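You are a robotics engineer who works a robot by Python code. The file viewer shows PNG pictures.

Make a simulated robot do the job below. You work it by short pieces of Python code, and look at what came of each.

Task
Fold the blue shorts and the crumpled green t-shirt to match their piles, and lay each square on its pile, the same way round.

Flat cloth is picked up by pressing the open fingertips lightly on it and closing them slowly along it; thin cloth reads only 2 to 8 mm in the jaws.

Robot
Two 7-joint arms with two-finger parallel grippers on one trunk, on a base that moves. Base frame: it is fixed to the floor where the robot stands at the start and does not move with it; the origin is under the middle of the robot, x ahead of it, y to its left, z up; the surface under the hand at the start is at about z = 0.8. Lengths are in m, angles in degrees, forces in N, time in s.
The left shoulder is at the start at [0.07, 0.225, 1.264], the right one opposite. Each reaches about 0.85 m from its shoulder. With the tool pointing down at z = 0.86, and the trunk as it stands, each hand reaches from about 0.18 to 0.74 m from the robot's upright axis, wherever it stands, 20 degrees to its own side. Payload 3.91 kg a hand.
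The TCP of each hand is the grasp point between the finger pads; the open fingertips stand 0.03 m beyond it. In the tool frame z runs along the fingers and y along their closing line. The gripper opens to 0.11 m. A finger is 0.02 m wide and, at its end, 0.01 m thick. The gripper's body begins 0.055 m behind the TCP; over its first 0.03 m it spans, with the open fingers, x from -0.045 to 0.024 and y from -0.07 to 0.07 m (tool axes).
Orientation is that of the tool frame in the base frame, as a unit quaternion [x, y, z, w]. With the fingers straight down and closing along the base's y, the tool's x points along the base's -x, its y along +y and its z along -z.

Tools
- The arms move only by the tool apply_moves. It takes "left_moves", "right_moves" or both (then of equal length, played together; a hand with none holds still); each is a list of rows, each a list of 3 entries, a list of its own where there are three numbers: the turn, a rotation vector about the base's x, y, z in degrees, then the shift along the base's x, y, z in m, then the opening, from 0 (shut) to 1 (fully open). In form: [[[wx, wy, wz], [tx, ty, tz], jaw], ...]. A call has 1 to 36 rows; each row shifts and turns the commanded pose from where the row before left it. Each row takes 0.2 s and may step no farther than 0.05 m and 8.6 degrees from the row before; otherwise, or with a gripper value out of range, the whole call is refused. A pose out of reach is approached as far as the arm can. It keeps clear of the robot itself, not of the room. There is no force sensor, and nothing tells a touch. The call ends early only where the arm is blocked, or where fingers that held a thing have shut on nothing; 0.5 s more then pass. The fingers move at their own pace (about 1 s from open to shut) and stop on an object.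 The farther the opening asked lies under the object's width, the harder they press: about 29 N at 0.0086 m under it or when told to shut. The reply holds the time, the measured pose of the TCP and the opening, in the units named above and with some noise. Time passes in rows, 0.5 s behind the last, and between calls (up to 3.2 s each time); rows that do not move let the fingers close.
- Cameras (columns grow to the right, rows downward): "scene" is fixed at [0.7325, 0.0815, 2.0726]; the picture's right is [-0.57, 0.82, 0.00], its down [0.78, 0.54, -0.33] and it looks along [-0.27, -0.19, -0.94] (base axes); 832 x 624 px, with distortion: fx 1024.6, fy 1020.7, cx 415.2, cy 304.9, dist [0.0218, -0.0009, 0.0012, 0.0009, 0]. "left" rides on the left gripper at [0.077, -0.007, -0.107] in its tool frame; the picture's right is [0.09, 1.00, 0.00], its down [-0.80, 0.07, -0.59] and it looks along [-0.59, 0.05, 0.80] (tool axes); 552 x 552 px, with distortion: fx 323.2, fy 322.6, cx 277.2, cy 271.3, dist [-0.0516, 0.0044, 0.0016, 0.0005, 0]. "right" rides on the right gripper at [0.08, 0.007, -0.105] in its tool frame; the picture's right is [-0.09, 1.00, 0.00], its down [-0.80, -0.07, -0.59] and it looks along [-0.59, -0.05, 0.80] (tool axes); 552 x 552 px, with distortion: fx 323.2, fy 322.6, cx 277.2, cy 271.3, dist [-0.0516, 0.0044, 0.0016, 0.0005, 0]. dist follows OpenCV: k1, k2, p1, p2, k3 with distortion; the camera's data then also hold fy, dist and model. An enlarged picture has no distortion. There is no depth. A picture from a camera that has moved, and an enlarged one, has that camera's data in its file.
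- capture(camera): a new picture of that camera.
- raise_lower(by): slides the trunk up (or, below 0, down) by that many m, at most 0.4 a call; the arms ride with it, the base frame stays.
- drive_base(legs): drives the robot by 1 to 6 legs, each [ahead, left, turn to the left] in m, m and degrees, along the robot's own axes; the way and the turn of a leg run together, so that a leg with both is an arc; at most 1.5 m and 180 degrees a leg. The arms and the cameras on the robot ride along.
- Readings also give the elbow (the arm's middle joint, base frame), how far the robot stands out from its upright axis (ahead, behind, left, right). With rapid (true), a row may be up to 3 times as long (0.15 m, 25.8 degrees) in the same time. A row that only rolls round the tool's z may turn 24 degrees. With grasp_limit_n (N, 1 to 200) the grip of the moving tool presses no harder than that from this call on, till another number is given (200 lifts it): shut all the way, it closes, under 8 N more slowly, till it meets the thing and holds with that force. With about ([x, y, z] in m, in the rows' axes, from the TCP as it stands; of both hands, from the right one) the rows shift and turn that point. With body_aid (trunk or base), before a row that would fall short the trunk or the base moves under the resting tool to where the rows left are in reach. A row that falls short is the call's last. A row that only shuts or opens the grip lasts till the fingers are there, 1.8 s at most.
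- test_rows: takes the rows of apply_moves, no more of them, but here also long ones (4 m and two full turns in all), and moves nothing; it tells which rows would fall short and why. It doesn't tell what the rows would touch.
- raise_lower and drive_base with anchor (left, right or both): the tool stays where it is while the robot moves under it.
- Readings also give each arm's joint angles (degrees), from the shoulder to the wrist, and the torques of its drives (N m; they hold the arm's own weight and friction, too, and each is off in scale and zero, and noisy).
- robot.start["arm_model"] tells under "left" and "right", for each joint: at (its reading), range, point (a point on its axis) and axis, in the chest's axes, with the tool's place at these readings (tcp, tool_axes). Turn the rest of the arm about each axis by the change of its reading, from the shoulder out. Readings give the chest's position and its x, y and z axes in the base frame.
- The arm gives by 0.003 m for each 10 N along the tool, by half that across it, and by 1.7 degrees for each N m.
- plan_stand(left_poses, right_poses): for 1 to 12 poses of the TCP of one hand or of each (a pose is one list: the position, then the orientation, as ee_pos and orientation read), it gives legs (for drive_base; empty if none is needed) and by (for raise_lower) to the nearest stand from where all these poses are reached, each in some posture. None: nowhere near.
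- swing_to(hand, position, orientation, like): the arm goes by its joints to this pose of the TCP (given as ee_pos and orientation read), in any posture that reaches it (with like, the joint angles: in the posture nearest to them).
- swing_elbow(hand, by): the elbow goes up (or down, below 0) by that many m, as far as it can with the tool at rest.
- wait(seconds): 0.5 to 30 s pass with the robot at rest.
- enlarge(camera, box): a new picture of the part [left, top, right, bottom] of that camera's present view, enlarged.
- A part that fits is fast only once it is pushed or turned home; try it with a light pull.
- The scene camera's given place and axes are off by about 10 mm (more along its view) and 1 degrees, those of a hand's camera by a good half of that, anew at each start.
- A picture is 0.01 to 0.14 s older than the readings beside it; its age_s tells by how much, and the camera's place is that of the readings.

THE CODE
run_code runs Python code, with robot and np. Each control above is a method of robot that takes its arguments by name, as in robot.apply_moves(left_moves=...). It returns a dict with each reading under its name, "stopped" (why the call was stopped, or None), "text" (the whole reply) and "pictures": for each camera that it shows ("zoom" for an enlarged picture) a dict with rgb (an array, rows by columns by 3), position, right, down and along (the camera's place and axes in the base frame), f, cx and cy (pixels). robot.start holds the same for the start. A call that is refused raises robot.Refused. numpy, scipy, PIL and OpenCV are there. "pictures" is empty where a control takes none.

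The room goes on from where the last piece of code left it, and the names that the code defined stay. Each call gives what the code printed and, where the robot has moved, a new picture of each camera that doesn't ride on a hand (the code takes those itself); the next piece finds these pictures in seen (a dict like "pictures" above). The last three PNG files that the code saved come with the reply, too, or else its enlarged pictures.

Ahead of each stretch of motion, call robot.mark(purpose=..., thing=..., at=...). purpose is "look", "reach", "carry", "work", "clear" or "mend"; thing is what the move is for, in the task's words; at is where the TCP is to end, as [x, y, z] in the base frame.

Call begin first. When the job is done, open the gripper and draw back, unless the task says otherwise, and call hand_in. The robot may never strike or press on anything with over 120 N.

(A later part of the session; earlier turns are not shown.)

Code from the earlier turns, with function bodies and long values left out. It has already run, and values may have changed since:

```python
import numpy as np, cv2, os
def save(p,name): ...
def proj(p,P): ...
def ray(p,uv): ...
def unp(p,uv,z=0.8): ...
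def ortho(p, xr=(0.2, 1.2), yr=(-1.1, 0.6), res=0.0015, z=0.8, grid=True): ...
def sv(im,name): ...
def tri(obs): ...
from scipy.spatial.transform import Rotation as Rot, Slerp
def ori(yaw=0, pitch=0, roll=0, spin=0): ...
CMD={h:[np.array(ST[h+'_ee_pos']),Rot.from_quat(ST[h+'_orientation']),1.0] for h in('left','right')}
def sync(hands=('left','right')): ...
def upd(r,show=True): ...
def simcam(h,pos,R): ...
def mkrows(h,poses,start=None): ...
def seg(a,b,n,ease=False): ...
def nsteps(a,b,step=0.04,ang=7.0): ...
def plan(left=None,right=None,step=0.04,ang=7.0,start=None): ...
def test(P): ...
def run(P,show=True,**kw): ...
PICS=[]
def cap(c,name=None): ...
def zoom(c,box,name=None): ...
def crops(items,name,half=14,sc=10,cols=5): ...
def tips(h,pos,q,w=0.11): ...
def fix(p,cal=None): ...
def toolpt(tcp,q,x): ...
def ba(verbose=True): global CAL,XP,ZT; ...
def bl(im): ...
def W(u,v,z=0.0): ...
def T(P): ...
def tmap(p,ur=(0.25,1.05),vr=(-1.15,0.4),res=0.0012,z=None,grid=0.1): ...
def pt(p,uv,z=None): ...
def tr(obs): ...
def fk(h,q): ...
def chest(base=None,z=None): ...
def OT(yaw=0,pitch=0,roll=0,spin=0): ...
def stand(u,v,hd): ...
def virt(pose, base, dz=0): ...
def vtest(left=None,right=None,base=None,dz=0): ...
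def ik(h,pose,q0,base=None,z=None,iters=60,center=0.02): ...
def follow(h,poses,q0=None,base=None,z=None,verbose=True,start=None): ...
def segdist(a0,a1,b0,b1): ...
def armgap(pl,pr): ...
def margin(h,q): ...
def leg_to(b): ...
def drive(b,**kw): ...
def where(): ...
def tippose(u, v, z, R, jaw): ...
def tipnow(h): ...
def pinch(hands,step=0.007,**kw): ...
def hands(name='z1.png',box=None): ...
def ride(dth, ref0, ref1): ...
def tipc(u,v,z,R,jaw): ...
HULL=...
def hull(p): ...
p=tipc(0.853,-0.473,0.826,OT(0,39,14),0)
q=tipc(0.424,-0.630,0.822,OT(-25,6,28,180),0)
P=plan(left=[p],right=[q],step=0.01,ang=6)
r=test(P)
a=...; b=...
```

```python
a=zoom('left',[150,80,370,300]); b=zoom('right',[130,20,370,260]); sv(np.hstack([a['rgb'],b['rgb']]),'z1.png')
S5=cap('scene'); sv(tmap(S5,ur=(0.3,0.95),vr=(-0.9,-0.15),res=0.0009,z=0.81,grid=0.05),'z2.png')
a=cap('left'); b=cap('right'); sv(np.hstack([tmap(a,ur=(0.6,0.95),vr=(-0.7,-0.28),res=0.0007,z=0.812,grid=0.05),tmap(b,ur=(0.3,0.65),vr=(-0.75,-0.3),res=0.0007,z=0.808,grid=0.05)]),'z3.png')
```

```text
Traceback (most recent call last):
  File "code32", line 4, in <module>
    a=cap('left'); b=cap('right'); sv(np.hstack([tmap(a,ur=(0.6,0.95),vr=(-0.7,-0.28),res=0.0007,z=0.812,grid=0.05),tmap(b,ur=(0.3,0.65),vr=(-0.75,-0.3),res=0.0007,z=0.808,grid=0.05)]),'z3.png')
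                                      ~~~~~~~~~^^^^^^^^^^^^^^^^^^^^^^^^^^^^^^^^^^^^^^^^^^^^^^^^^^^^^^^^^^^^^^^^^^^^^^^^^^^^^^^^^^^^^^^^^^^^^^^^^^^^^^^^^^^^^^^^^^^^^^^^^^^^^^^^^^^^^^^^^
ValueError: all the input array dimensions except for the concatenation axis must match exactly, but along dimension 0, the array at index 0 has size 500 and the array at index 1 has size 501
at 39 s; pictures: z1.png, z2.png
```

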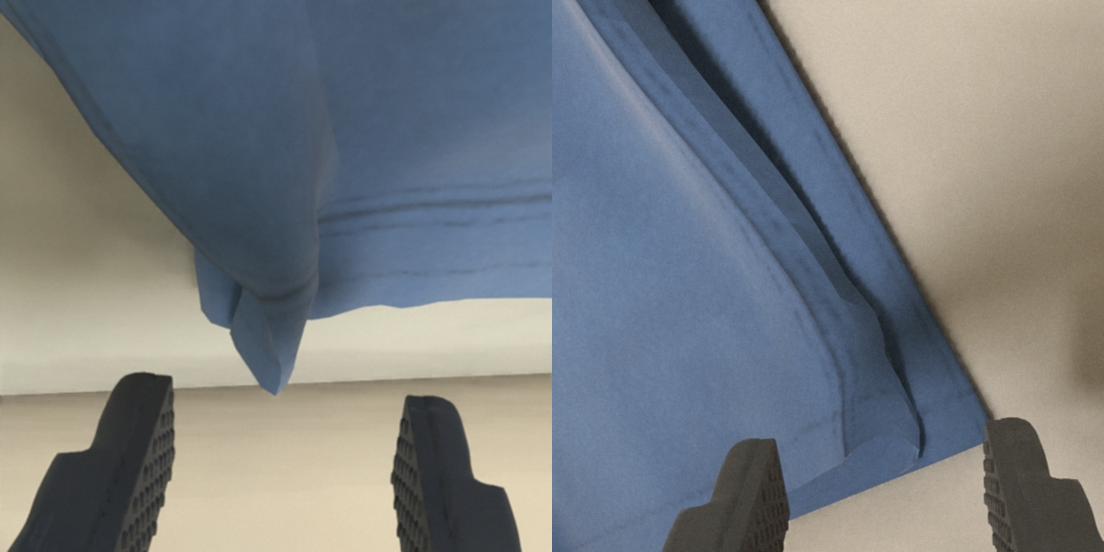

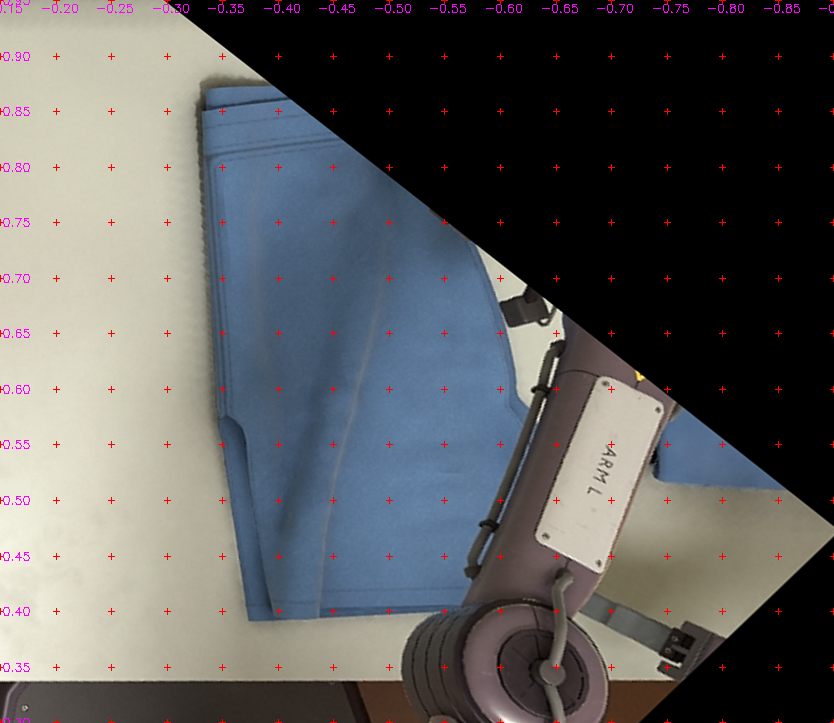

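```python
def hs(*ims):
    H=max(i.shape[0] for i in ims); return np.hstack([np.pad(i,((0,H-i.shape[0]),(0,0),(0,0))) for i in ims])
J=0.06/0.11
Lpre=tipc(0.60,-0.378,0.89,OT(2,0,0,-90),J); Rpre=tipc(0.60,-0.587,0.89,OT(2,0,0,90),J)
Lg=tipc(0.596,-0.378,0.803,OT(2,0,0,-90),J); Rg=tipc(0.604,-0.587,0.803,OT(2,0,0,90),J)
Lup=(W(0.60,-0.378,1.14),OT(2,30,0,-90),0); Rup=(W(0.608,-0.587,1.14),OT(2,30,0,90),0)
Lv=(W(0.75,-0.46,0.93),OT(0,28,8,-25),J); Rv=(W(0.45,-0.64,0.93),OT(-10,4,18,150),J)
print(vtest([Lv,Lpre,Lg,Lup],[Rv,Rpre,Rg,Rup]))
a=follow('left',[Lv,Lpre,Lg,Lup]); c=follow('right',[Rv,Rpre,Rg,Rup]); print([float(round(armgap(x[1],y[1]),3)) for x,y in zip(a,c)])
for st in((0.15,-0.58,-15),(0.13,-0.60,-20),(0.16,-0.55,-20)):
    b3=stand(*st); print(st)
    Lw=[(W(0.82,-0.768,1.13),OT(-2,45,-15,-90),0),(W(0.68,-0.768,0.99),OT(-2,45,-15,-90),0),(W(0.52,-0.768,0.865),OT(-2,45,-10,-90),0),(W(0.47,-0.768,0.92),OT(-2,40,-10,-90),0)]
    Rw=[(W(0.815,-0.977,1.13),OT(-2,45,-15,90),0),(W(0.675,-0.977,0.99),OT(-2,45,-15,90),0),(W(0.515,-0.977,0.865),OT(-2,45,-15,90),0),(W(0.465,-0.96,0.92),OT(-2,40,-15,90),0)]
    a2=follow('left',Lw,q0=a[-1][0],base=b3,z=1.264); c2=follow('right',Rw,q0=c[-1][0],base=b3,z=1.264)
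    print([float(round(armgap(x[1],y[1]),3)) for x,y in zip(a2,c2)],[hull(p)[:,1].min().round(3) for p in Rw])
```

```text
every row is in reach
   left [ 0.75 -0.46  0.93] err 0.000 0.0 worst 0.000 [ 75.  26. -82.  62. -68. -37. 104.] elb [ 0.45 -0.27  1.19] j5 [ 0.66 -0.46  1.17]
   left [ 0.6  -0.38  0.92] err 0.000 0.0 worst 0.000 [ 81.  47. -91.  86. -82.  -6.  51.] elb [ 0.41 -0.17  1.23] j5 [ 0.61 -0.37  1.18]
   left [ 0.6  -0.38  0.83] err 0.000 0.0 worst 0.000 [ 73.  44. -95.  79. -71.  -9.  47.] elb [ 0.41 -0.18  1.19] j5 [ 0.6  -0.37  1.1 ]
   left [ 0.6  -0.38  1.14] err 0.000 0.0 worst 0.000 [ 124.   57. -107.  117.  -82.   -8.   70.] elb [ 0.35 -0.12  1.36] j5 [ 0.48 -0.38  1.37]
   right [ 0.45 -0.64  0.93] err 0.000 0.0 worst 0.000 [  95.   32. -113.  113.  -51.   -4.   17.] elb [ 0.31 -0.96  1.28] j5 [ 0.42 -0.72  1.18]
   right [ 0.6  -0.59  0.92] err 0.000 0.0 worst 0.000 [  90.  -10. -111.   48.  -74.   14.   48.] elb [ 0.38 -0.76  1.26] j5 [ 0.59 -0.58  1.18]
   right [ 0.6  -0.59  0.83] err 0.000 0.0 worst 0.000 [  79.  -18. -119.   31.  -67.   16.   42.] elb [ 0.37 -0.72  1.2 ] j5 [ 0.59 -0.57  1.1 ]
   right [ 0.61 -0.59  1.14] err 0.000 0.0 worst 0.000 [112.   8. -96.  86. -76.  -6.  67.] elb [ 0.35 -0.85  1.37] j5 [ 0.48 -0.59  1.37]
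[0.297, 0.203, 0.202, 0.209]
(0.15, -0.58, -15)
   left [ 0.82 -0.77  1.13] err 0.000 0.0 worst 0.000 [ 108.   11. -107.   73.  -55.  -18.   68.] elb [ 0.56 -0.42  1.35] j5 [ 0.66 -0.69  1.32]
   left [ 0.68 -0.77  0.99] err 0.000 0.0 worst 0.000 [  96.    9. -111.   95.  -58.  -41.   88.] elb [ 0.57 -0.43  1.29] j5 [ 0.55 -0.7   1.19]
   left [ 0.52 -0.77  0.86] err 0.000 0.0 worst 0.000 [  76.  -13. -118.   90.  -82.  -57.  123.] elb [ 0.52 -0.53  1.19] j5 [ 0.39 -0.76  1.07]
   left [ 0.47 -0.77  0.92] err 0.002 1.4 worst 0.007 [  95.  -21. -118.  103.  -82.  -36.  139.] elb [ 0.51 -0.57  1.28] j5 [ 0.34 -0.75  1.13]
   right [ 0.82 -0.98  1.13] err 0.000 0.0 worst 0.000 [ 108.   30. -112.   72.  -53.  -17.   34.] elb [ 0.37 -1.01  1.34] j5 [ 0.64 -0.92  1.32]
   right [ 0.68 -0.98  0.99] err 0.000 0.0 worst 0.000 [ 100.   52. -119.  105.  -40.  -38.   35.] elb [ 0.29 -1.08  1.29] j5 [ 0.52 -0.94  1.19]
   right [ 0.52 -0.98  0.86] err 0.000 0.0 worst 0.000 [  86.   68. -140.  120.   10.  -51.    0.] elb [ 0.21 -1.11  1.24] j5 [ 0.34 -0.97  1.04]
   right [ 0.47 -0.96  0.92] err 0.000 0.0 worst 0.000 [  91.   84. -134.  135.  -10.  -55.    2.] elb [ 0.13 -1.11  1.25] j5 [ 0.31 -0.95  1.11]
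[0.202, 0.202, 0.181, 0.173] [np.float64(-1.05), np.float64(-1.05), np.float64(-1.05), np.float64(-1.033)]
(0.13, -0.6, -20)
   left [ 0.82 -0.77  1.13] err 0.000 0.0 worst 0.000 [ 108.   21. -108.   78.  -55.  -19.   67.] elb [ 0.56 -0.42  1.35] j5 [ 0.66 -0.69  1.32]
   left [ 0.68 -0.77  0.99] err 0.000 0.0 worst 0.000 [  96.   20. -111.  101.  -57.  -43.   86.] elb [ 0.57 -0.43  1.29] j5 [ 0.55 -0.7   1.19]
   left [ 0.52 -0.77  0.86] err 0.000 0.0 worst 0.000 [  80.   -5. -121.   97.  -82.  -56.  128.] elb [ 0.53 -0.55  1.2 ] j5 [ 0.39 -0.76  1.07]
   left [ 0.47 -0.77  0.92] err 0.000 0.0 worst 0.000 [  99.  -17. -123.  109.  -82.  -35.  146.] elb [ 0.5 -0.6  1.3] j5 [ 0.33 -0.75  1.13]
   right [ 0.82 -0.98  1.13] err 0.000 0.0 worst 0.000 [ 106.   15. -112.   58.  -51.  -12.   33.] elb [ 0.37 -0.99  1.34] j5 [ 0.64 -0.92  1.32]
   right [ 0.68 -0.98  0.99] err 0.000 0.0 worst 0.000 [  99.   38. -117.   97.  -41.  -36.   39.] elb [ 0.29 -1.08  1.29] j5 [ 0.52 -0.94  1.19]
   right [ 0.52 -0.98  0.86] err 0.000 0.0 worst 0.000 [  90.   52. -139.  115.   -2.  -53.   17.] elb [ 0.22 -1.12  1.25] j5 [ 0.36 -0.97  1.05]
   right [ 0.47 -0.96  0.92] err 0.000 0.0 worst 0.000 [  93.   64. -129.  130.  -28.  -56.   26.] elb [ 0.16 -1.13  1.26] j5 [ 0.33 -0.95  1.12]
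[0.202, 0.202, 0.177, 0.168] [np.float64(-1.05), np.float64(-1.05), np.float64(-1.05), np.float64(-1.033)]
(0.16, -0.55, -20)
   left [ 0.82 -0.77  1.13] err 0.000 0.0 worst 0.000 [ 108.   13. -107.   75.  -58.  -20.   73.] elb [ 0.59 -0.41  1.35] j5 [ 0.66 -0.69  1.32]
   left [ 0.68 -0.77  0.99] err 0.000 0.0 worst 0.000 [  96.    9. -111.   95.  -63.  -42.   95.] elb [ 0.59 -0.44  1.29] j5 [ 0.55 -0.7   1.19]
   left [ 0.52 -0.77  0.86] err 0.000 0.0 worst 0.000 [  82.  -19. -124.   88.  -82.  -48.  132.] elb [ 0.52 -0.56  1.22] j5 [ 0.38 -0.76  1.07]
   left [ 0.47 -0.77  0.92] err 0.005 2.6 worst 0.013 [  95.  -21. -118.  101.  -82.  -34.  141.] elb [ 0.52 -0.57  1.28] j5 [ 0.34 -0.74  1.14]
   right [ 0.82 -0.98  1.13] err 0.000 0.0 worst 0.000 [ 107.   25. -111.   66.  -50.  -13.   29.] elb [ 0.36 -0.98  1.34] j5 [ 0.64 -0.92  1.32]
   right [ 0.68 -0.98  0.99] err 0.000 0.0 worst 0.000 [  99.   49. -118.  101.  -37.  -34.   30.] elb [ 0.27 -1.06  1.29] j5 [ 0.51 -0.94  1.18]
   right [ 0.52 -0.98  0.86] err 0.000 0.0 worst 0.000 [  85.   67. -136.  116.    6.  -46.   -0.] elb [ 0.18 -1.08  1.24] j5 [ 0.34 -0.96  1.04]
   right [ 0.47 -0.96  0.92] err 0.000 0.0 worst 0.000 [  91.   82. -131.  132.  -14.  -49.    2.] elb [ 0.1  -1.08  1.25] j5 [ 0.31 -0.95  1.11]
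[0.202, 0.202, 0.18, 0.177] [np.float64(-1.05), np.float64(-1.05), np.float64(-1.05), np.float64(-1.033)]
at 39 s; pictures: scene
```

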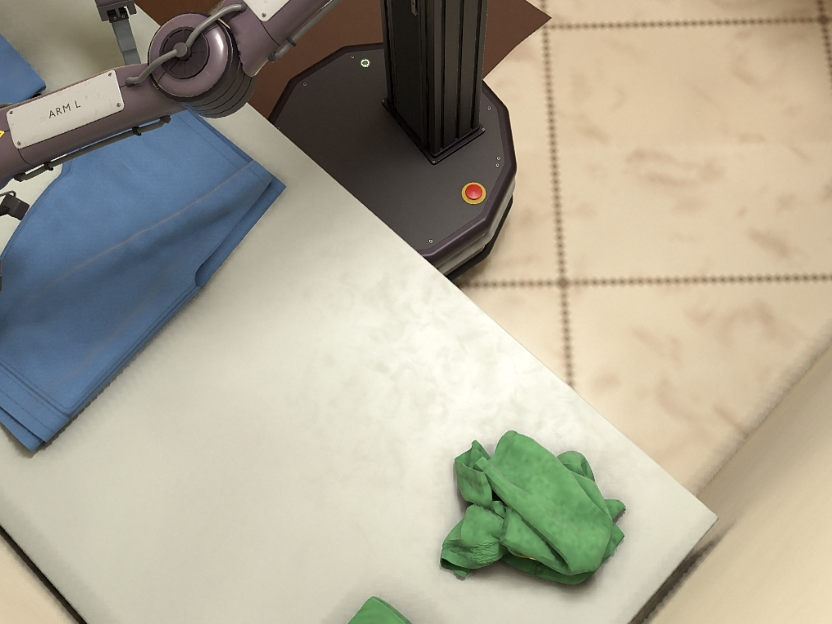

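```python
qL,qR=a[-1][0],c[-1][0]
def laypath(p0=55,p1=35,rl=-20,rr=-20,u0=0.81):
    Lw=[(W(u0,-0.768,1.12),OT(-2,p0,rl,-90),0),(W(0.67,-0.768,0.99),OT(-2,(p0+p1)/2-5,rl,-90),0),(W(0.52,-0.768,0.865),OT(-2,p1,rl,-90),0),(W(0.485,-0.755,0.92),OT(-2,p1-10,rl,-90),0)]
    Rw=[(W(u0-.005,-0.977,1.12),OT(-2,p0,rr,90),0),(W(0.665,-0.977,0.99),OT(-2,(p0+p1)/2-5,rr,90),0),(W(0.515,-0.977,0.865),OT(-2,p1,rr,90),0),(W(0.48,-0.96,0.92),OT(-2,p1-10,rr,90),0)]
    return Lw,Rw
def evalp(h,ws,q0,base,z=1.264):
    o=follow(h,ws,q0=q0,base=base,z=z,verbose=False)
    err=max(np.linalg.norm(pts[-1]-w[0]) for (q,pts),w in zip(o,ws))
    return o,err
for st in((0.049,-0.551,-10),(0.08,-0.52,-10),(0.10,-0.48,-10),(0.10,-0.48,-20),(0.12,-0.45,-15),(0.14,-0.42,-20),(0.12,-0.5,0)):
    b3=stand(*st); Lw,Rw=laypath()
    a2,ea=evalp('left',Lw,qL,b3); c2,ec=evalp('right',Rw,qR,b3)
    print(st,'err %.3f %.3f'%(ea,ec),'J4',int(a2[0][0][3]),int(c2[0][0][3]),'Relb',[T(x[1][3])[:2].round(2).tolist() for x in c2],'gap %.3f'%min(armgap(x[1],y[1]) for x,y in zip(a2,c2)))
```

```text
(0.049, -0.551, -10) err 0.000 0.000 J4 40 52 Relb [[0.33, -0.95], [0.27, -1.01], [0.2, -1.06], [0.2, -1.06]] gap 0.192
(0.08, -0.52, -10) err 0.000 0.000 J4 42 62 Relb [[0.33, -0.95], [0.27, -1.01], [0.19, -1.04], [0.18, -1.05]] gap 0.192
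(0.1, -0.48, -10) err 0.000 0.000 J4 34 65 Relb [[0.33, -0.94], [0.26, -0.99], [0.17, -1.01], [0.15, -1.01]] gap 0.192
(0.1, -0.48, -20) err 0.000 0.000 J4 55 50 Relb [[0.32, -0.9], [0.25, -0.97], [0.17, -1.0], [0.15, -1.01]] gap 0.192
(0.12, -0.45, -15) err 0.000 0.000 J4 41 62 Relb [[0.32, -0.91], [0.25, -0.96], [0.16, -0.98], [0.14, -0.99]] gap 0.192
(0.14, -0.42, -20) err 0.000 0.000 J4 46 57 Relb [[0.32, -0.88], [0.24, -0.93], [0.15, -0.95], [0.13, -0.96]] gap 0.192
(0.12, -0.5, 0) err 0.006 0.000 J4 37 84 Relb [[0.33, -0.99], [0.26, -1.02], [0.18, -1.03], [0.15, -1.02]] gap 0.192
at 39 s; pictures: none, as the robot has not moved
```

```python
b3=stand(0.125,-0.445,-17)
Lw,Rw=laypath()
Lup=(W(0.63,-0.385,1.135),OT(2,30,0,-90),0); Rup=(W(0.638,-0.594,1.135),OT(2,30,0,90),0)
Ls=[Lpre,Lg,(W(0.60,-0.378,0.98),OT(2,15,0,-90),0),Lup]+Lw; Rs=[Rpre,Rg,(W(0.608,-0.587,0.98),OT(2,15,0,90),0),Rup]+Rw
print(vtest([Lv]+[virt(p,b3) for p in Ls],[Rv]+[virt(p,b3) for p in Rs]))
print([T(virt(p,b3)[0]).round(3) for p in(Lpre,Rpre)])
a=follow('left',Ls,base=b3,z=1.264); c=follow('right',Rs,base=b3,z=1.264); print([float(round(armgap(x[1],y[1]),3)) for x,y in zip(a,c)],[float(hull(p)[:,1].min().round(3)) for p in Rw])
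```

```text
every row is in reach
[array([ 0.512, -0.428,  0.92 ]), array([ 0.537, -0.635,  0.92 ])]
   left [ 0.6  -0.38  0.92] err 0.000 0.0 worst 0.000 [ 80.  49. -93. 106. -82.  -9.  76.] elb [ 0.52 -0.11  1.23] j5 [ 0.61 -0.37  1.18]
   left [ 0.6  -0.38  0.83] err 0.000 0.0 worst 0.000 [ 72.  46. -99.  99. -70. -15.  70.] elb [ 0.52 -0.12  1.19] j5 [ 0.61 -0.37  1.1 ]
   left [ 0.6  -0.38  0.98] err 0.000 0.0 worst 0.000 [  95.   51. -102.  121.  -82.  -16.   89.] elb [ 0.52 -0.1   1.28] j5 [ 0.55 -0.38  1.24]
   left [ 0.63 -0.38  1.14] err 0.000 0.0 worst 0.000 [ 132.   45. -115.  127.  -82.   -3.   96.] elb [ 0.48 -0.11  1.41] j5 [ 0.5  -0.39  1.37]
   left [ 0.81 -0.77  1.12] err 0.000 0.0 worst 0.000 [ 103.  -12. -118.   46.  -42.  -16.   68.] elb [ 0.51 -0.41  1.32] j5 [ 0.63 -0.66  1.28]
   left [ 0.67 -0.77  0.99] err 0.000 0.0 worst 0.000 [  94.   -9. -111.   66.  -50.  -26.   81.] elb [ 0.52 -0.4   1.28] j5 [ 0.54 -0.67  1.19]
   left [ 0.52 -0.77  0.86] err 0.000 0.0 worst 0.000 [  78.  -16. -114.   71.  -51.  -42.   91.] elb [ 0.49 -0.43  1.2 ] j5 [ 0.43 -0.68  1.08]
   left [ 0.49 -0.76  0.92] err 0.000 0.0 worst 0.000 [  80.  -10. -101.   82.  -64.  -37.   97.] elb [ 0.51 -0.4   1.21] j5 [ 0.43 -0.67  1.15]
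   right [ 0.6  -0.59  0.92] err 0.000 0.0 worst 0.000 [  90.    7. -107.   76.  -74.    4.   51.] elb [ 0.41 -0.79  1.26] j5 [ 0.6  -0.58  1.18]
   right [ 0.6  -0.59  0.83] err 0.000 0.0 worst 0.000 [  82.    3. -112.   66.  -66.    2.   46.] elb [ 0.41 -0.76  1.21] j5 [ 0.6  -0.59  1.1 ]
   right [ 0.61 -0.59  0.98] err 0.000 0.0 worst 0.000 [  96.   15. -103.   93.  -70.   -7.   59.] elb [ 0.39 -0.82  1.29] j5 [ 0.55 -0.59  1.24]
   right [ 0.64 -0.59  1.14] err 0.000 0.0 worst 0.000 [111.  21. -95. 100. -74.  -6.  61.] elb [ 0.36 -0.84  1.37] j5 [ 0.51 -0.6   1.37]
   right [ 0.81 -0.98  1.12] err 0.000 0.0 worst 0.000 [ 100.   36. -110.   60.  -34.  -18.   18.] elb [ 0.32 -0.91  1.31] j5 [ 0.6  -0.9   1.27]
   right [ 0.67 -0.98  0.99] err 0.000 0.0 worst 0.000 [  96.   53. -114.   85.  -40.  -26.   19.] elb [ 0.24 -0.96  1.28] j5 [ 0.51 -0.91  1.19]
   right [ 0.52 -0.98  0.86] err 0.000 0.0 worst 0.000 [  84.   71. -122.  102.  -21.  -35.    7.] elb [ 0.15 -0.98  1.24] j5 [ 0.38 -0.93  1.07]
   right [ 0.48 -0.96  0.92] err 0.000 0.0 worst 0.000 [  92.   75. -115.  111.  -50.  -34.   17.] elb [ 0.13 -0.98  1.26] j5 [ 0.39 -0.91  1.15]
[0.209, 0.209, 0.209, 0.209, 0.196, 0.196, 0.196, 0.192] [-1.039, -1.04, -1.04, -1.024]
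at 39 s; pictures: scene
```

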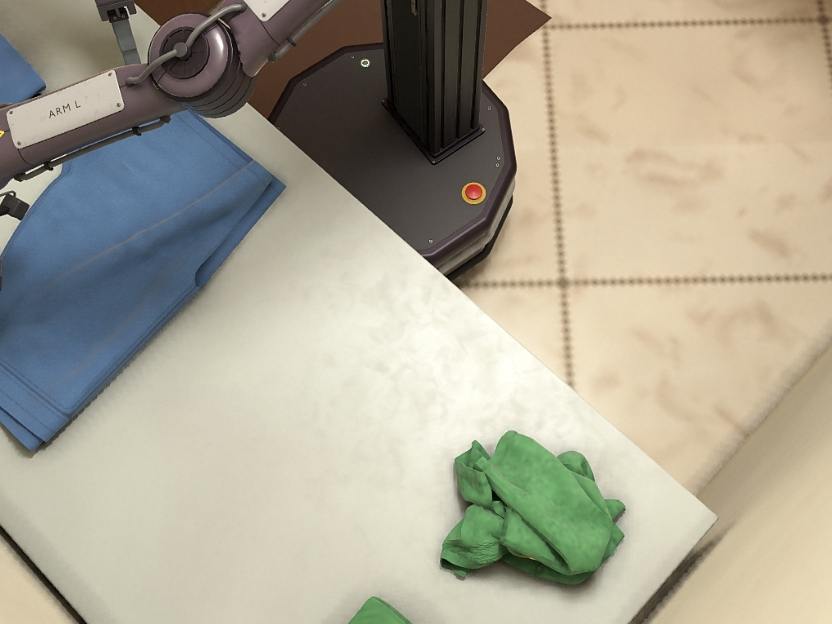

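```python
robot.mark(purpose='reach',thing='blue shorts',at=Lg[0].tolist())
Lpre=tipc(0.60,-0.378,0.90,OT(2,0,0,-90),J); Rpre=tipc(0.60,-0.587,0.90,OT(2,0,0,90),J)
P=plan(left=[Lv,virt(Lpre,b3)],right=[Rv,virt(Rpre,b3)],step=0.04,ang=8); r=test(P)
if 'every row is in reach' in r['text']:
    r=run(P,show=False)
    if not r['stopped']:
        drive(b3); where(); a,b=hands()
        S6=cap('scene')
        sv(hs(tmap(S6,ur=(0.35,0.92),vr=(-0.72,-0.28),res=0.001,z=0.81,grid=0.05),tmap(a,ur=(0.35,0.92),vr=(-0.72,-0.28),res=0.001,z=0.81,grid=0.05),tmap(b,ur=(0.35,0.92),vr=(-0.72,-0.28),res=0.001,z=0.81,grid=0.05)),'z2.png')
```

```text
every row is in reach
t 44.4 stopped None base [0.0465, -0.457, -26.8] chest [0.0549, -0.4559, 1.2659]
  left [0.5276, -0.4741, 0.9296] [0.754, 0.657, -0.001, -0.001] w 0.0597 q [95.0, 46.8, -109.8, 109.4, -73.6, -2.3, 80.6] elb [0.5, -0.2, 1.278]
  right [0.4913, -0.6781, 0.9301] [-0.657, 0.754, 0.0, -0.002] w 0.0604 q [94.8, 7.6, -110.3, 79.8, -71.5, 7.9, 53.8] elb [0.268, -0.841, 1.284]
stand [ 0.123 -0.443  0.   ] -17.1 out [0.56, 0.26, 0.51, 0.32]
left [ 0.6    -0.3783  0.9296] cmd [ 0.6    -0.3783  0.9296] w 0.0597 elb [ 0.53 -0.11  1.28] tq [14.29, -0.75, 8.47, 0.12, -0.07, -0.07, 0.04]
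right [ 0.5986 -0.5855  0.9301] cmd [ 0.5986 -0.5855  0.9301] w 0.0604 elb [ 0.41 -0.78  1.28] tq [16.75, 1.25, 8.15, -0.83, -0.07, -0.2, 0.13]
at 44 s; pictures: scene, z1.png, z2.png
```

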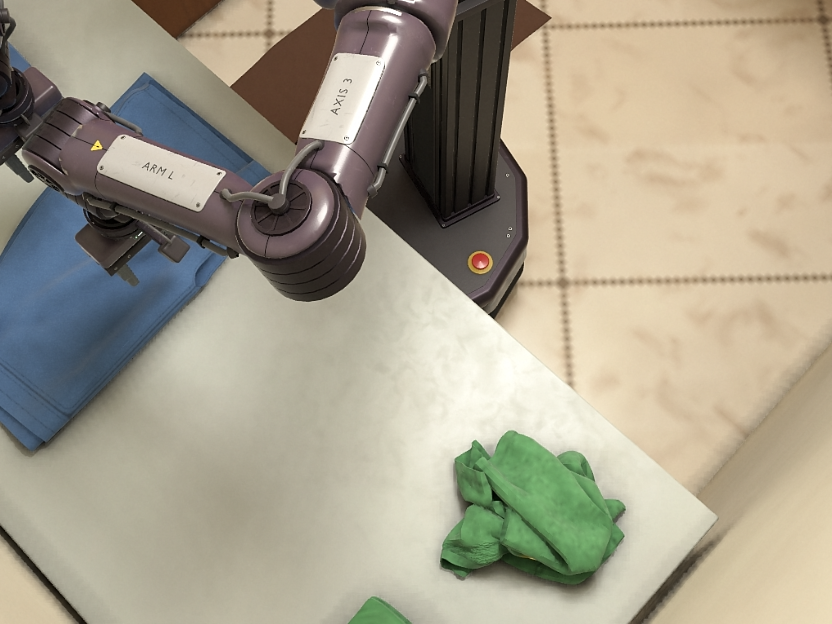

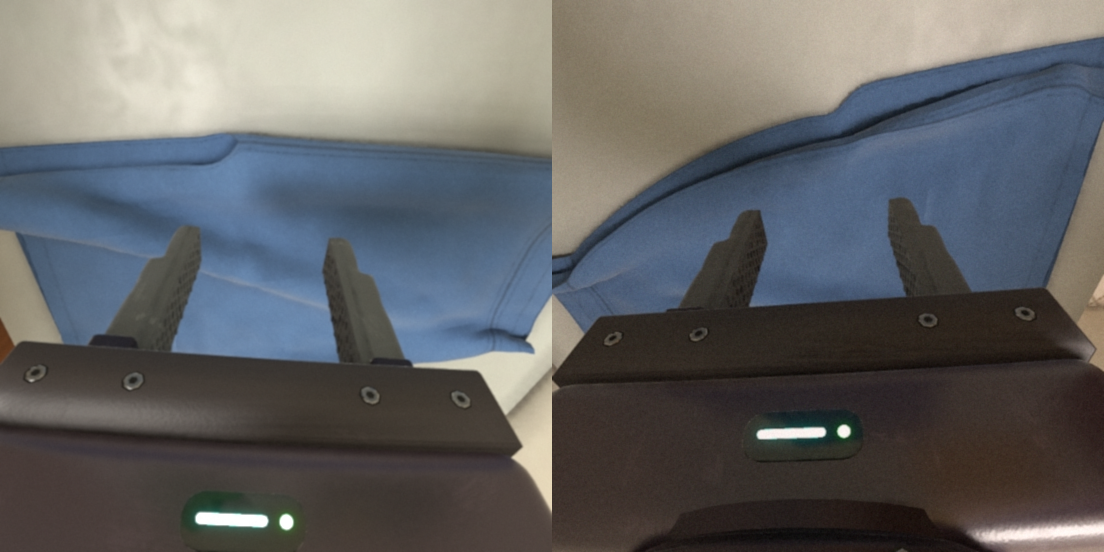

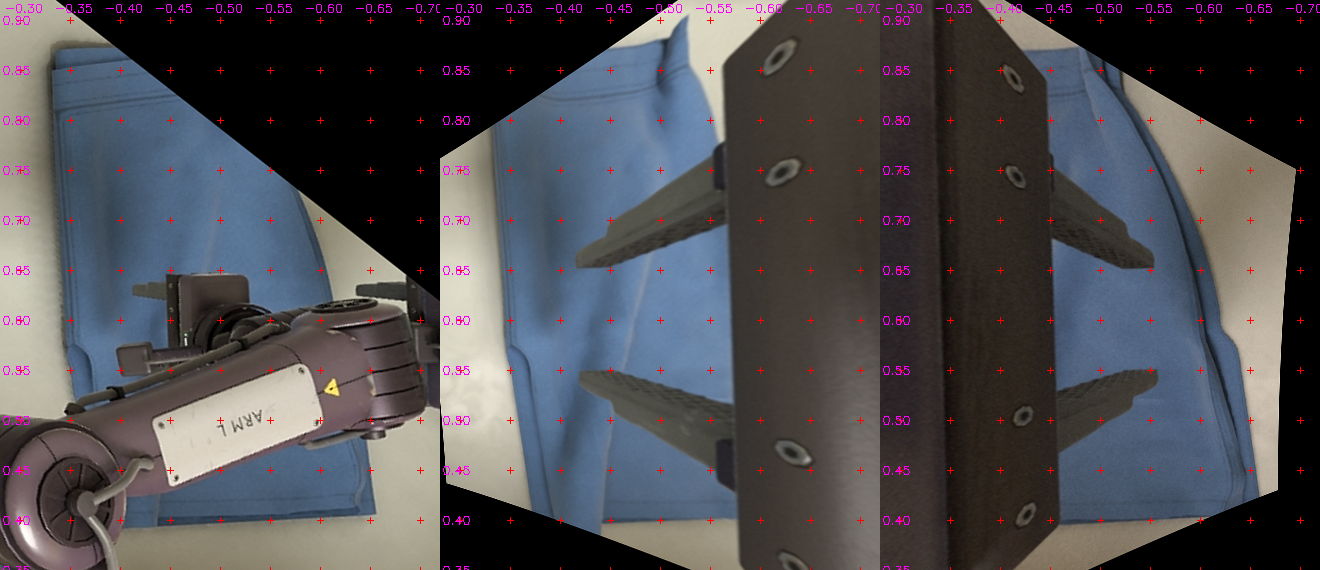

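```python
Lw=[tipc(0.596,-0.378,0.825,OT(2,0,0,-90),J),tipc(0.596,-0.378,0.8008,OT(2,0,0,-90),J)]
Rw=[tipc(0.604,-0.582,0.825,OT(2,0,0,90),J),tipc(0.604,-0.582,0.8008,OT(2,0,0,90),J)]
r=run(plan(left=Lw,right=Rw,step=[0.03,0.008]),show=False); print(tipnow('left'),tipnow('right'))
pinch(('left','right'),step=0.009); where(); _=hands()
```

```text
[ 0.596  -0.3786  0.8043] [ 0.604  -0.582   0.8045]
t 48.7 stopped stopped in row 4 (left hand): the held thing left the tool; the commanded pose is now the measured one base [0.0465, -0.457, -26.8] chest [0.0533, -0.4559, 1.2656]
  left [0.5235, -0.4755, 0.8351] [0.753, 0.658, 0.002, 0.004] w 0.0226 q [84.5, 42.5, -115.0, 100.9, -62.0, -9.9, 76.0] elb [0.504, -0.221, 1.235]
  right [0.4978, -0.675, 0.8354] [-0.658, 0.753, -0.002, -0.001] w 0.0232 q [84.1, 2.3, -115.7, 67.9, -63.7, 3.6, 48.7] elb [0.278, -0.816, 1.227]
STOPPED t: 48.7
left_ee_pos: [0.5235, -0.4755, 0.8351]
left_orientation: [0.753, 0.658, 0.002, 0.004]
left_width: 0.0226
left_joint angles: [84.5, 42.5, -115.0, 100.9, -62.0, -9.9, 76.0]
left_joint torques: [13.09, 0.31, 6.93, 0.95, 0.19, 0.02, -0.01]
left_elbow: [0.504, -0.221, 1.235]
right_ee_pos: [0.4978, -0.675, 0.8354]
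right_orientation: [-0.658, 0.753, -0.002, -0.001]
right_width: 0.0232
right_joint angles: [84.1, 2.3, -115.7, 67.9, -63.7, 3.6, 48.7]
right_joint torques: [15.58, 0.1, 6.13, -0.46, 0.16, -0.29, 0.15]
right_elbow: [0.278, -0.816, 1.227]
left joints allow a turn about the tool's z of: [260.0, -100.0]
right joints allow a turn about the tool's z of: [140.0, -240.0]
trunk travel left (down, up): [-0.761, 0.179]
robot x, y, heading: [0.0465, -0.457, -26.8]
stands out: [0.56, 0.26, 0.49, 0.29]
chest position: [0.0533, -0.4559, 1.2656]
chest axes: [[0.8928, -0.4504, -0.0037], [0.4504, 0.8928, -0.001], [0.0038, -0.0007, 1.0]]
stopped in row 4 (left hand): the held thing left the tool; the commanded pose is now the measured one
left [ 0.5962 -0.3804  0.8351] cmd [ 0.5962 -0.3804  0.8351] w 0.0226 elb [ 0.53 -0.13  1.24] tq [13.09, 0.31, 6.93, 0.95, 0.19, 0.02, -0.01]
right [ 0.6045 -0.5814  0.8354] cmd [ 0.6045 -0.5814  0.8354] w 0.0232 elb [ 0.41 -0.76  1.23] tq [15.58, 0.1, 6.13, -0.46, 0.16, -0.29, 0.15]
at 49 s; pictures: scene, z1.png
```

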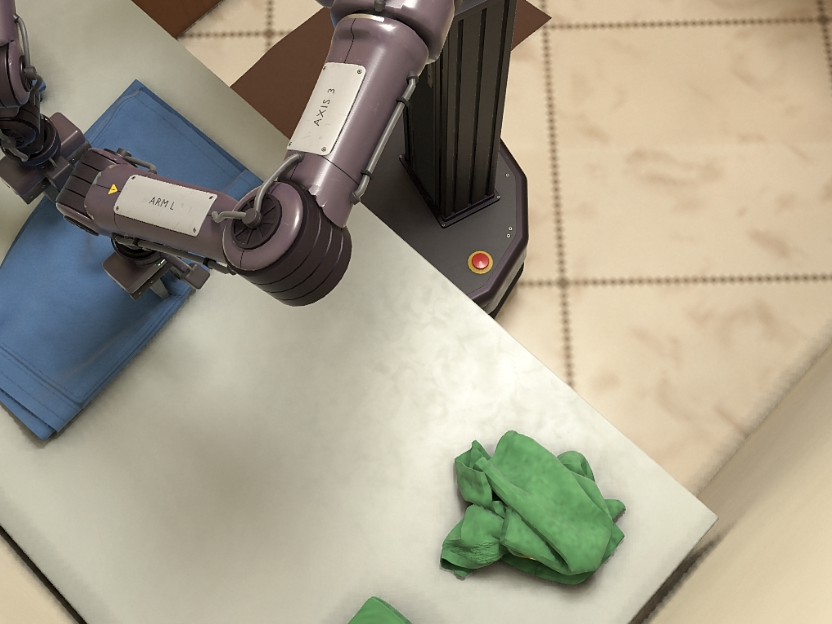

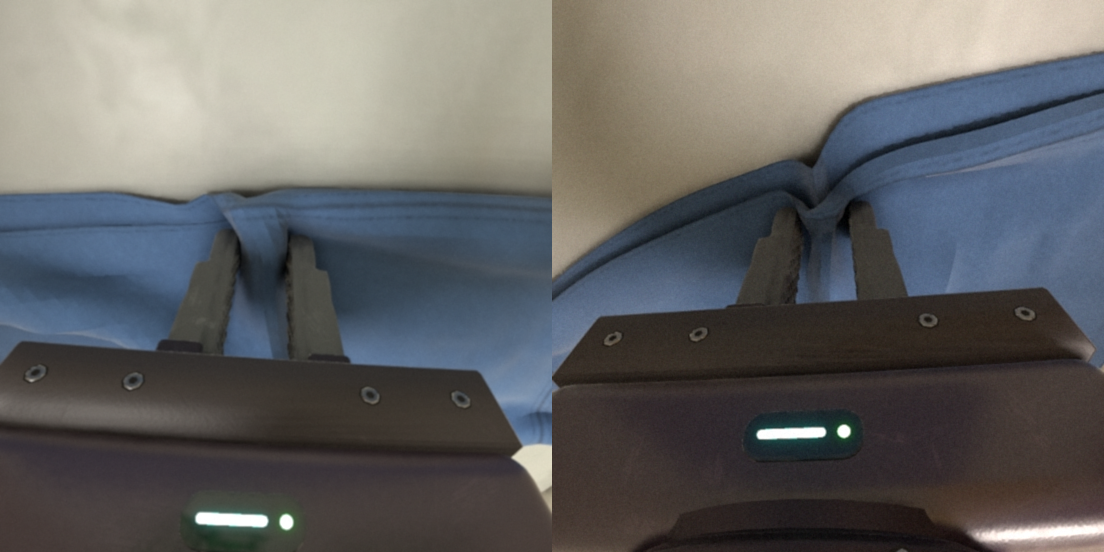

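```python
Lq=tipc(0.596,-0.380,0.8022,OT(2,0,0,-90),0.0226/0.11); Rq=tipc(0.604,-0.5815,0.8022,OT(2,0,0,90),0.023/0.11)
P={'left':[(Lq[0],Lq[1],0.016/0.11),(Lq[0],Lq[1],0)],'right':[(Rq[0],Rq[1],0.016/0.11),(Rq[0],Rq[1],0)]}
r=run(P,show=False); where(); _=hands(box=[130,80,410,360])
```

```text
left [ 0.5975 -0.3809  0.8346] cmd [ 0.596  -0.38    0.8322] w 0.007 elb [ 0.53 -0.13  1.23] tq [11.03, -0.03, 4.73, 1.24, -0.26, 0.36, -0.05]
right [ 0.6042 -0.5805  0.8357] cmd [ 0.604  -0.5815  0.8322] w 0.0086 elb [ 0.41 -0.76  1.23] tq [12.11, 0.86, 3.74, -1.05, -0.17, -0.34, 0.08]
at 50 s; pictures: scene, z1.png
```

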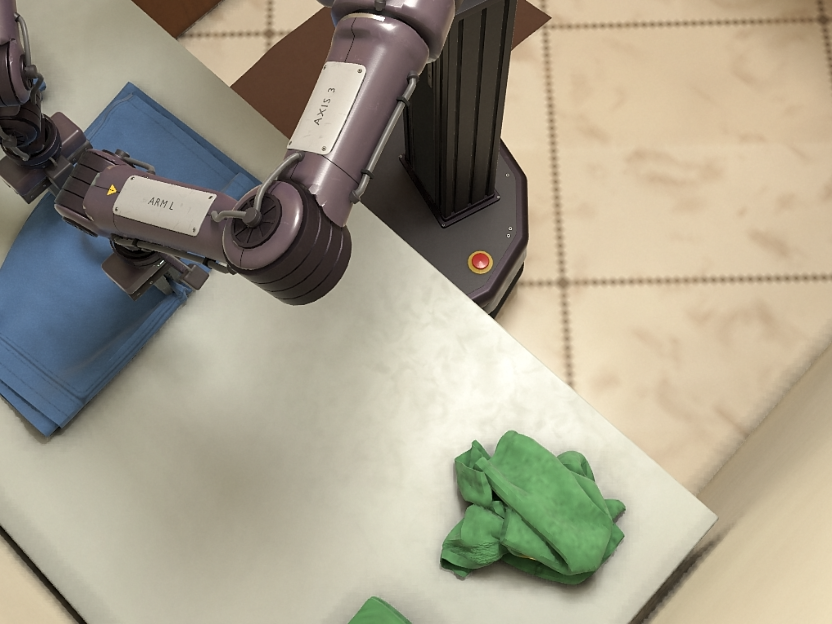

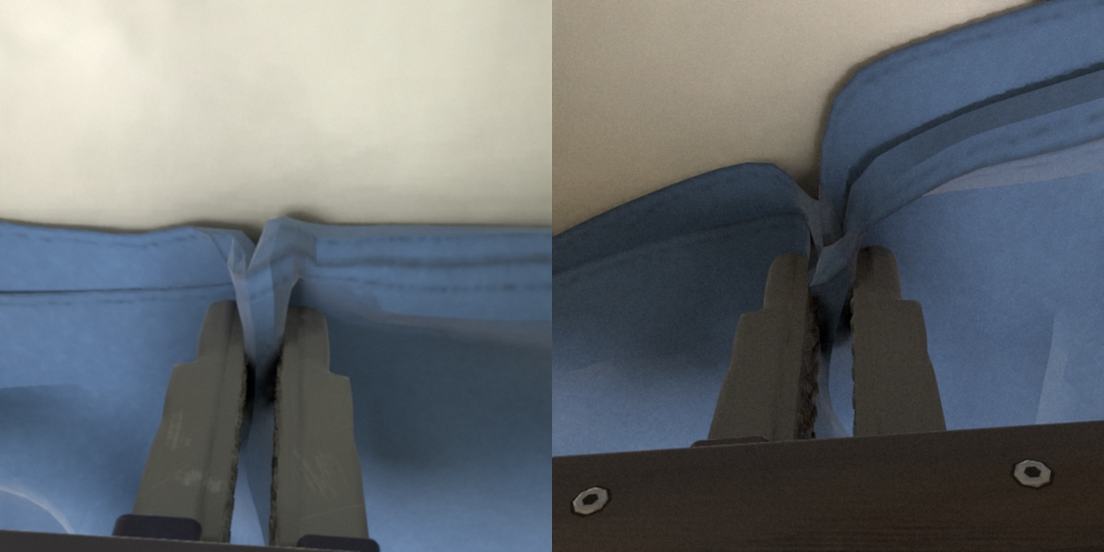

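```python
robot.mark(purpose='carry',thing='blue shorts',at=W(0.52,-0.98,0.865).tolist())
Lw=[tipc(0.598,-0.380,0.87,OT(2,5,0,-90),0),tipc(0.61,-0.385,0.98,OT(2,18,0,-90),0),tipc(0.64,-0.40,1.105,OT(1,32,-3,-90),0)]
Rw=[tipc(0.606,-0.583,0.87,OT(2,5,0,90),0),tipc(0.617,-0.589,0.98,OT(2,18,0,90),0),tipc(0.644,-0.604,1.105,OT(1,32,-3,90),0)]
P=plan(left=Lw,right=Rw,step=[0.02,0.028,0.028]); r=test(P)
if 'every row is in reach' in r['text']:
    r=run(P,show=False); where(); _=hands()
```

```text
every row is in reach
left [ 0.6239 -0.3981  1.1303] cmd [ 0.6241 -0.3987  1.1304] w 0.0067 elb [ 0.47 -0.11  1.43] tq [10.75, -2.74, 5.49, -4.17, -0.92, -0.61, -0.04]
right [ 0.6272 -0.6022  1.1302] cmd [ 0.6281 -0.6027  1.1304] w 0.0076 elb [ 0.34 -0.84  1.39] tq [14.83, 3.44, 7.23, -4.5, -0.5, -1.07, 0.03]
at 54 s; pictures: scene, z1.png
```

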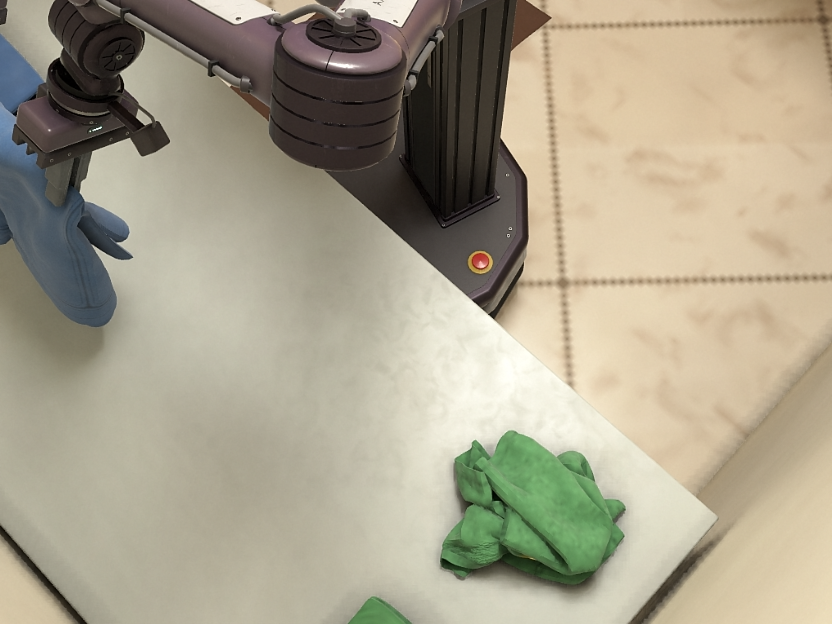

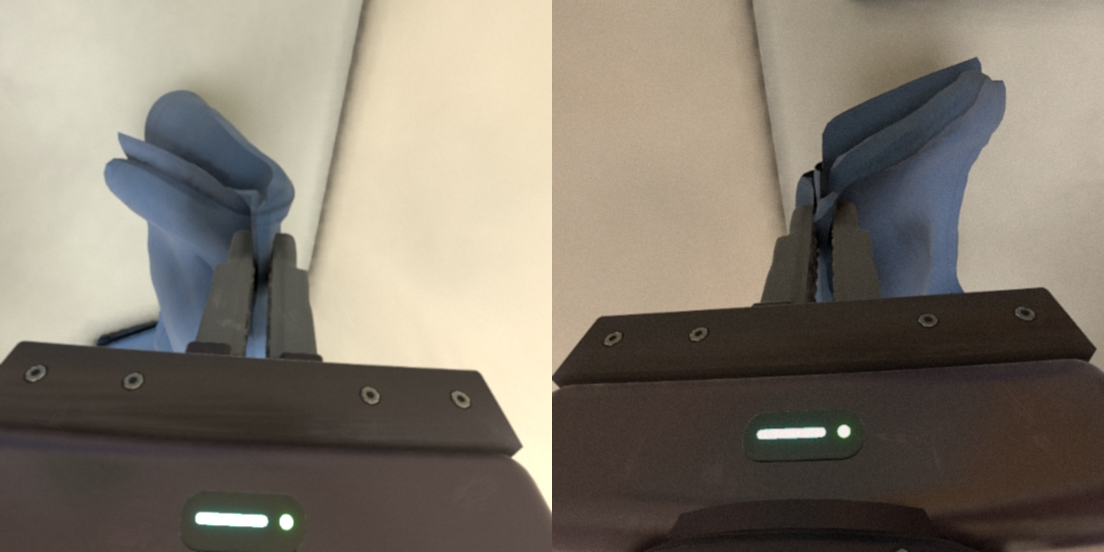

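```python
a,b=PICS[-2],PICS[-1]; S7=cap('scene')
print('waist fold',tr([(S7,(100,326)),(a,(180,91))]))
print('leg corner 1',tr([(S7,(133,257)),(a,(119,132))]))
print('leg corner 2',tr([(S7,(127,237)),(a,(112,159))]))
for z in(0.9,0.93,0.96): print('outer hem',z,pt(b,[[424,57],[452,82]],z).tolist())
z=zoom('scene',[0,150,180,350],'z1.png')
print(tipnow('left'),tipnow('right'))
```

```text
waist fold (array([ 0.6965, -0.3856,  0.8271]), [[7.5, 0.8], [6.6, 6.8]])
leg corner 1 (array([ 0.6134, -0.4002,  0.895 ]), [[1.8, 0.1], [2.3, 1.7]])
leg corner 2 (array([ 0.602 , -0.4186,  0.9095]), [[2.0, 0.3], [2.5, 2.0]])
outer hem 0.9 [[0.6232, -0.6673, 0.9], [0.5987, -0.649, 0.9]]
outer hem 0.93 [[0.6172, -0.6679, 0.93], [0.5949, -0.6512, 0.93]]
outer hem 0.96 [[0.6112, -0.6685, 0.96], [0.5912, -0.6535, 0.96]]
[ 0.6399 -0.3904  1.1045] [ 0.6432 -0.5944  1.1045]
at 58 s; pictures: z1.png
```

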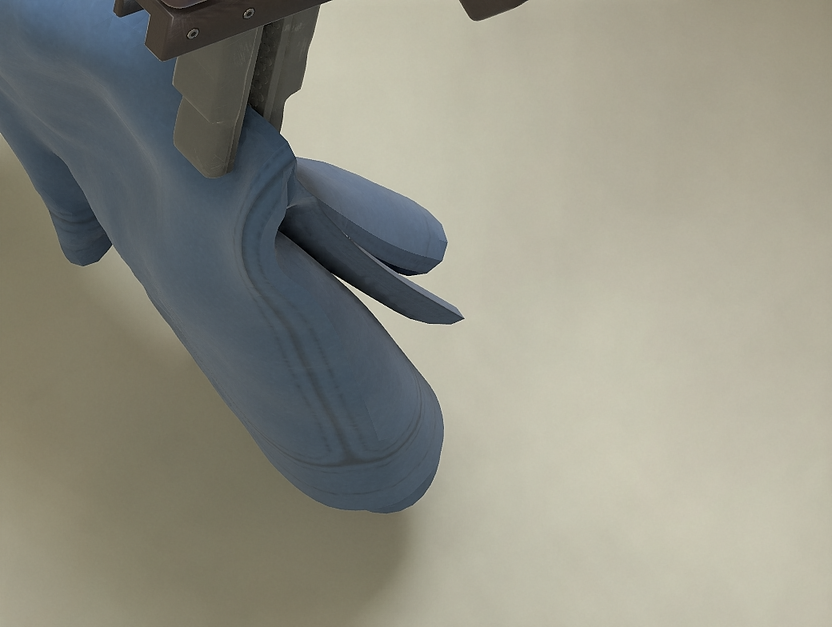

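```python
def two(u,z,pit,rl,rr,dv=0.0,jaw=0):
    return tipc(u,-0.770+dv,z,OT(-1,pit,rl,-90),jaw),tipc(u-0.003,-0.974+dv,z,OT(-1,pit,rr,90),jaw)
W1=[two(0.72,1.125,42,-10,-10,0.2),two(0.80,1.12,52,-16,-16,0.03),two(0.81,1.10,54,-18,-16)]
W2=[two(0.80,1.06,53,-17,-16),two(0.775,1.01,50,-16,-15),two(0.66,0.915,45,-12,-14),two(0.575,0.868,44,-10,-13)]
W3=[two(0.543,0.847,44,-10,-13)]
allw=W1+W2+W3
print(vtest([w[0] for w in allw],[w[1] for w in allw]))
c=follow('right',[w[1] for w in allw]); a=follow('left',[w[0] for w in allw]); print([float(hull(w[1])[:,1].min().round(3)) for w in allw])
```

```text
left hand would fall short: row 8 (row 8: the arm would meet the robot's body; short by 0.025 m and 0.0 degrees; another posture of the arm reaches the last pose; with body_aid the robot looks for a place from which the rows are in reach)
   right [ 0.7  -0.77  1.15] err 0.000 0.0 worst 0.000 [ 116.   36. -110.   96.  -60.  -16.   46.] elb [ 0.3  -0.89  1.37] j5 [ 0.53 -0.73  1.35]
   right [ 0.77 -0.94  1.14] err 0.000 0.0 worst 0.000 [ 108.   40. -114.   72.  -39.  -15.   23.] elb [ 0.3  -0.91  1.33] j5 [ 0.58 -0.88  1.3 ]
   right [ 0.78 -0.97  1.12] err 0.000 0.0 worst 0.000 [ 104.   40. -115.   67.  -32.  -13.   19.] elb [ 0.3  -0.91  1.32] j5 [ 0.58 -0.9   1.27]
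   right [ 0.77 -0.97  1.08] err 0.000 0.0 worst 0.000 [ 100.   42. -115.   69.  -29.  -15.   18.] elb [ 0.3  -0.92  1.3 ] j5 [ 0.57 -0.91  1.24]
   right [ 0.75 -0.97  1.03] err 0.000 0.0 worst 0.000 [  97.   44. -116.   72.  -27.  -16.   17.] elb [ 0.28 -0.93  1.29] j5 [ 0.56 -0.91  1.2 ]
   right [ 0.64 -0.97  0.94] err 0.000 0.0 worst 0.000 [  91.   60. -120.   90.  -19.  -23.   11.] elb [ 0.21 -0.96  1.26] j5 [ 0.46 -0.93  1.12]
   right [ 0.55 -0.97  0.89] err 0.000 0.0 worst 0.000 [  86.   72. -124.   99.   -9.  -25.    3.] elb [ 0.15 -0.97  1.25] j5 [ 0.37 -0.94  1.08]
   right [ 0.52 -0.97  0.87] err 0.000 0.0 worst 0.000 [  83.   75. -126.  102.   -3.  -25.   -1.] elb [ 0.13 -0.97  1.24] j5 [ 0.34 -0.94  1.05]
   left [ 0.7  -0.56  1.15] err 0.000 0.0 worst 0.000 [ 126.   17. -117.  101.  -64.  -12.   95.] elb [ 0.51 -0.24  1.43] j5 [ 0.54 -0.52  1.35]
   left [ 0.78 -0.73  1.14] err 0.000 0.0 worst 0.000 [ 112.  -10. -119.   58.  -51.  -14.   80.] elb [ 0.5  -0.39  1.36] j5 [ 0.59 -0.65  1.31]
   left [ 0.79 -0.76  1.12] err 0.000 0.0 worst 0.000 [ 106.  -15. -121.   49.  -46.  -15.   76.] elb [ 0.5  -0.41  1.34] j5 [ 0.6  -0.67  1.28]
   left [ 0.78 -0.76  1.08] err 0.000 0.0 worst 0.000 [ 102.  -16. -121.   49.  -46.  -18.   77.] elb [ 0.5  -0.42  1.31] j5 [ 0.59 -0.68  1.25]
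   left [ 0.75 -0.76  1.03] err 0.000 0.0 worst 0.000 [  98.  -16. -121.   49.  -47.  -21.   79.] elb [ 0.5  -0.42  1.29] j5 [ 0.58 -0.68  1.21]
   left [ 0.64 -0.76  0.94] err 0.000 0.0 worst 0.000 [  87.  -21. -116.   55.  -58.  -34.   88.] elb [ 0.48 -0.44  1.24] j5 [ 0.5  -0.71  1.14]
   left [ 0.55 -0.76  0.89] err 0.000 0.0 worst 0.000 [  69.  -21. -102.   57.  -63.  -57.   81.] elb [ 0.46 -0.44  1.17] j5 [ 0.44 -0.71  1.09]
   left [ 0.52 -0.76  0.87] err 0.000 0.0 worst 0.000 [ 63. -21. -99.  57. -59. -65.  77.] elb [ 0.45 -0.43  1.14] j5 [ 0.42 -0.71  1.07]
[-0.852, -1.007, -1.037, -1.037, -1.04, -1.043, -1.045, -1.045]
at 58 s; pictures: scene
```

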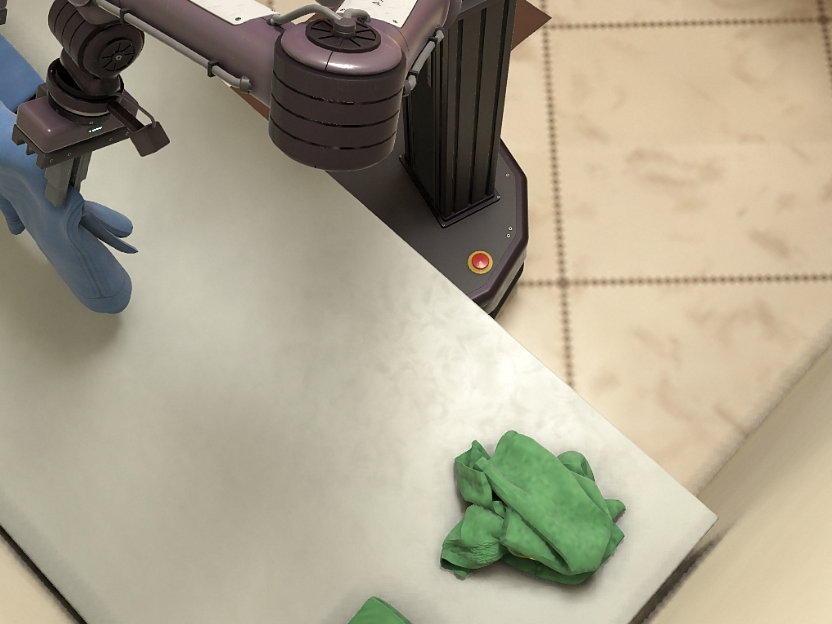

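```python
def flow(left=None,right=None,vmax=0.035,amax=0.012,ang=7.0,smooth=1,vend=None):
    # one flowing path through the waypoints, eased at both ends
    Wp={h:[tuple(CMD[h])]+list(w) for h,w in(('left',left),('right',right)) if w is not None}
    K=len(next(iter(Wp.values())))
    d=[max(max(np.linalg.norm(np.array(w[k+1][0])-w[k][0]),np.degrees((w[k+1][1]*w[k][1].inv()).magnitude())*vmax/ang,1e-4) for w in Wp.values()) for k in range(K-1)]
    S=np.concatenate([[0],np.cumsum(d)]); Lt=S[-1]
    n=1
    while True:
        i=np.arange(n); v=np.minimum(vmax,np.minimum((i+0.6)*amax,(n-i-0.4)*(vend or amax)))
        if v.sum()>=Lt: break
        n+=1
    s=np.minimum(np.cumsum(v)*Lt/v.sum(),Lt); out={}
    for h,w in Wp.items():
        Pp=np.array([x[0] for x in w]); sl=Slerp(S,Rot.concatenate([x[1] for x in w]))
        pos=np.stack([np.interp(s,S,Pp[:,k]) for k in range(3)],1)
        for _ in range(smooth):
            e=np.vstack([Pp[0],pos]); new=pos.copy()
            ds=np.diff(np.concatenate([[0],s]))
            for k in range(n-1):
                f=ds[k]/(ds[k]+ds[k+1]); new[k]=0.6*pos[k]+0.4*(e[k]*(1-f)+e[k+2]*f)
            pos=new
        out[h]=[(pos[k],sl(s[k]),float(np.interp(s[k],S,[x[2] for x in w]))) for k in range(n)]
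    return out
W2=[two(0.80,1.06,53,-18,-16),two(0.775,1.01,50,-18,-15),two(0.66,0.915,45,-18,-14),two(0.575,0.868,42,-18,-13)]
W3=[two(0.543,0.848,40,-18,-13)]
allw=W1+W2+W3
t=vtest([w[0] for w in allw],[w[1] for w in allw]); print(t)
if 'every row' in t:
    P=flow([w[0] for w in W1],[w[1] for w in W1],vmax=0.028,amax=0.005); print(len(P['left']))
    run(P,show=False); where(); _=hands()
```

```text
every row is in reach
20
left [ 0.7867 -0.7639  1.1166] cmd [ 0.7871 -0.7603  1.1168] w 0.0067 elb [ 0.5  -0.41  1.34] tq [19.65, 5.03, 4.64, -5.87, 0.22, -1.22, -0.03]
right [ 0.7836 -0.9671  1.1163] cmd [ 0.7838 -0.9653  1.117 ] w 0.0072 elb [ 0.29 -0.92  1.32] tq [18.59, 0.06, 8.36, -5.22, 1.27, -1.31, 0.03]
at 63 s; pictures: scene, z1.png
```

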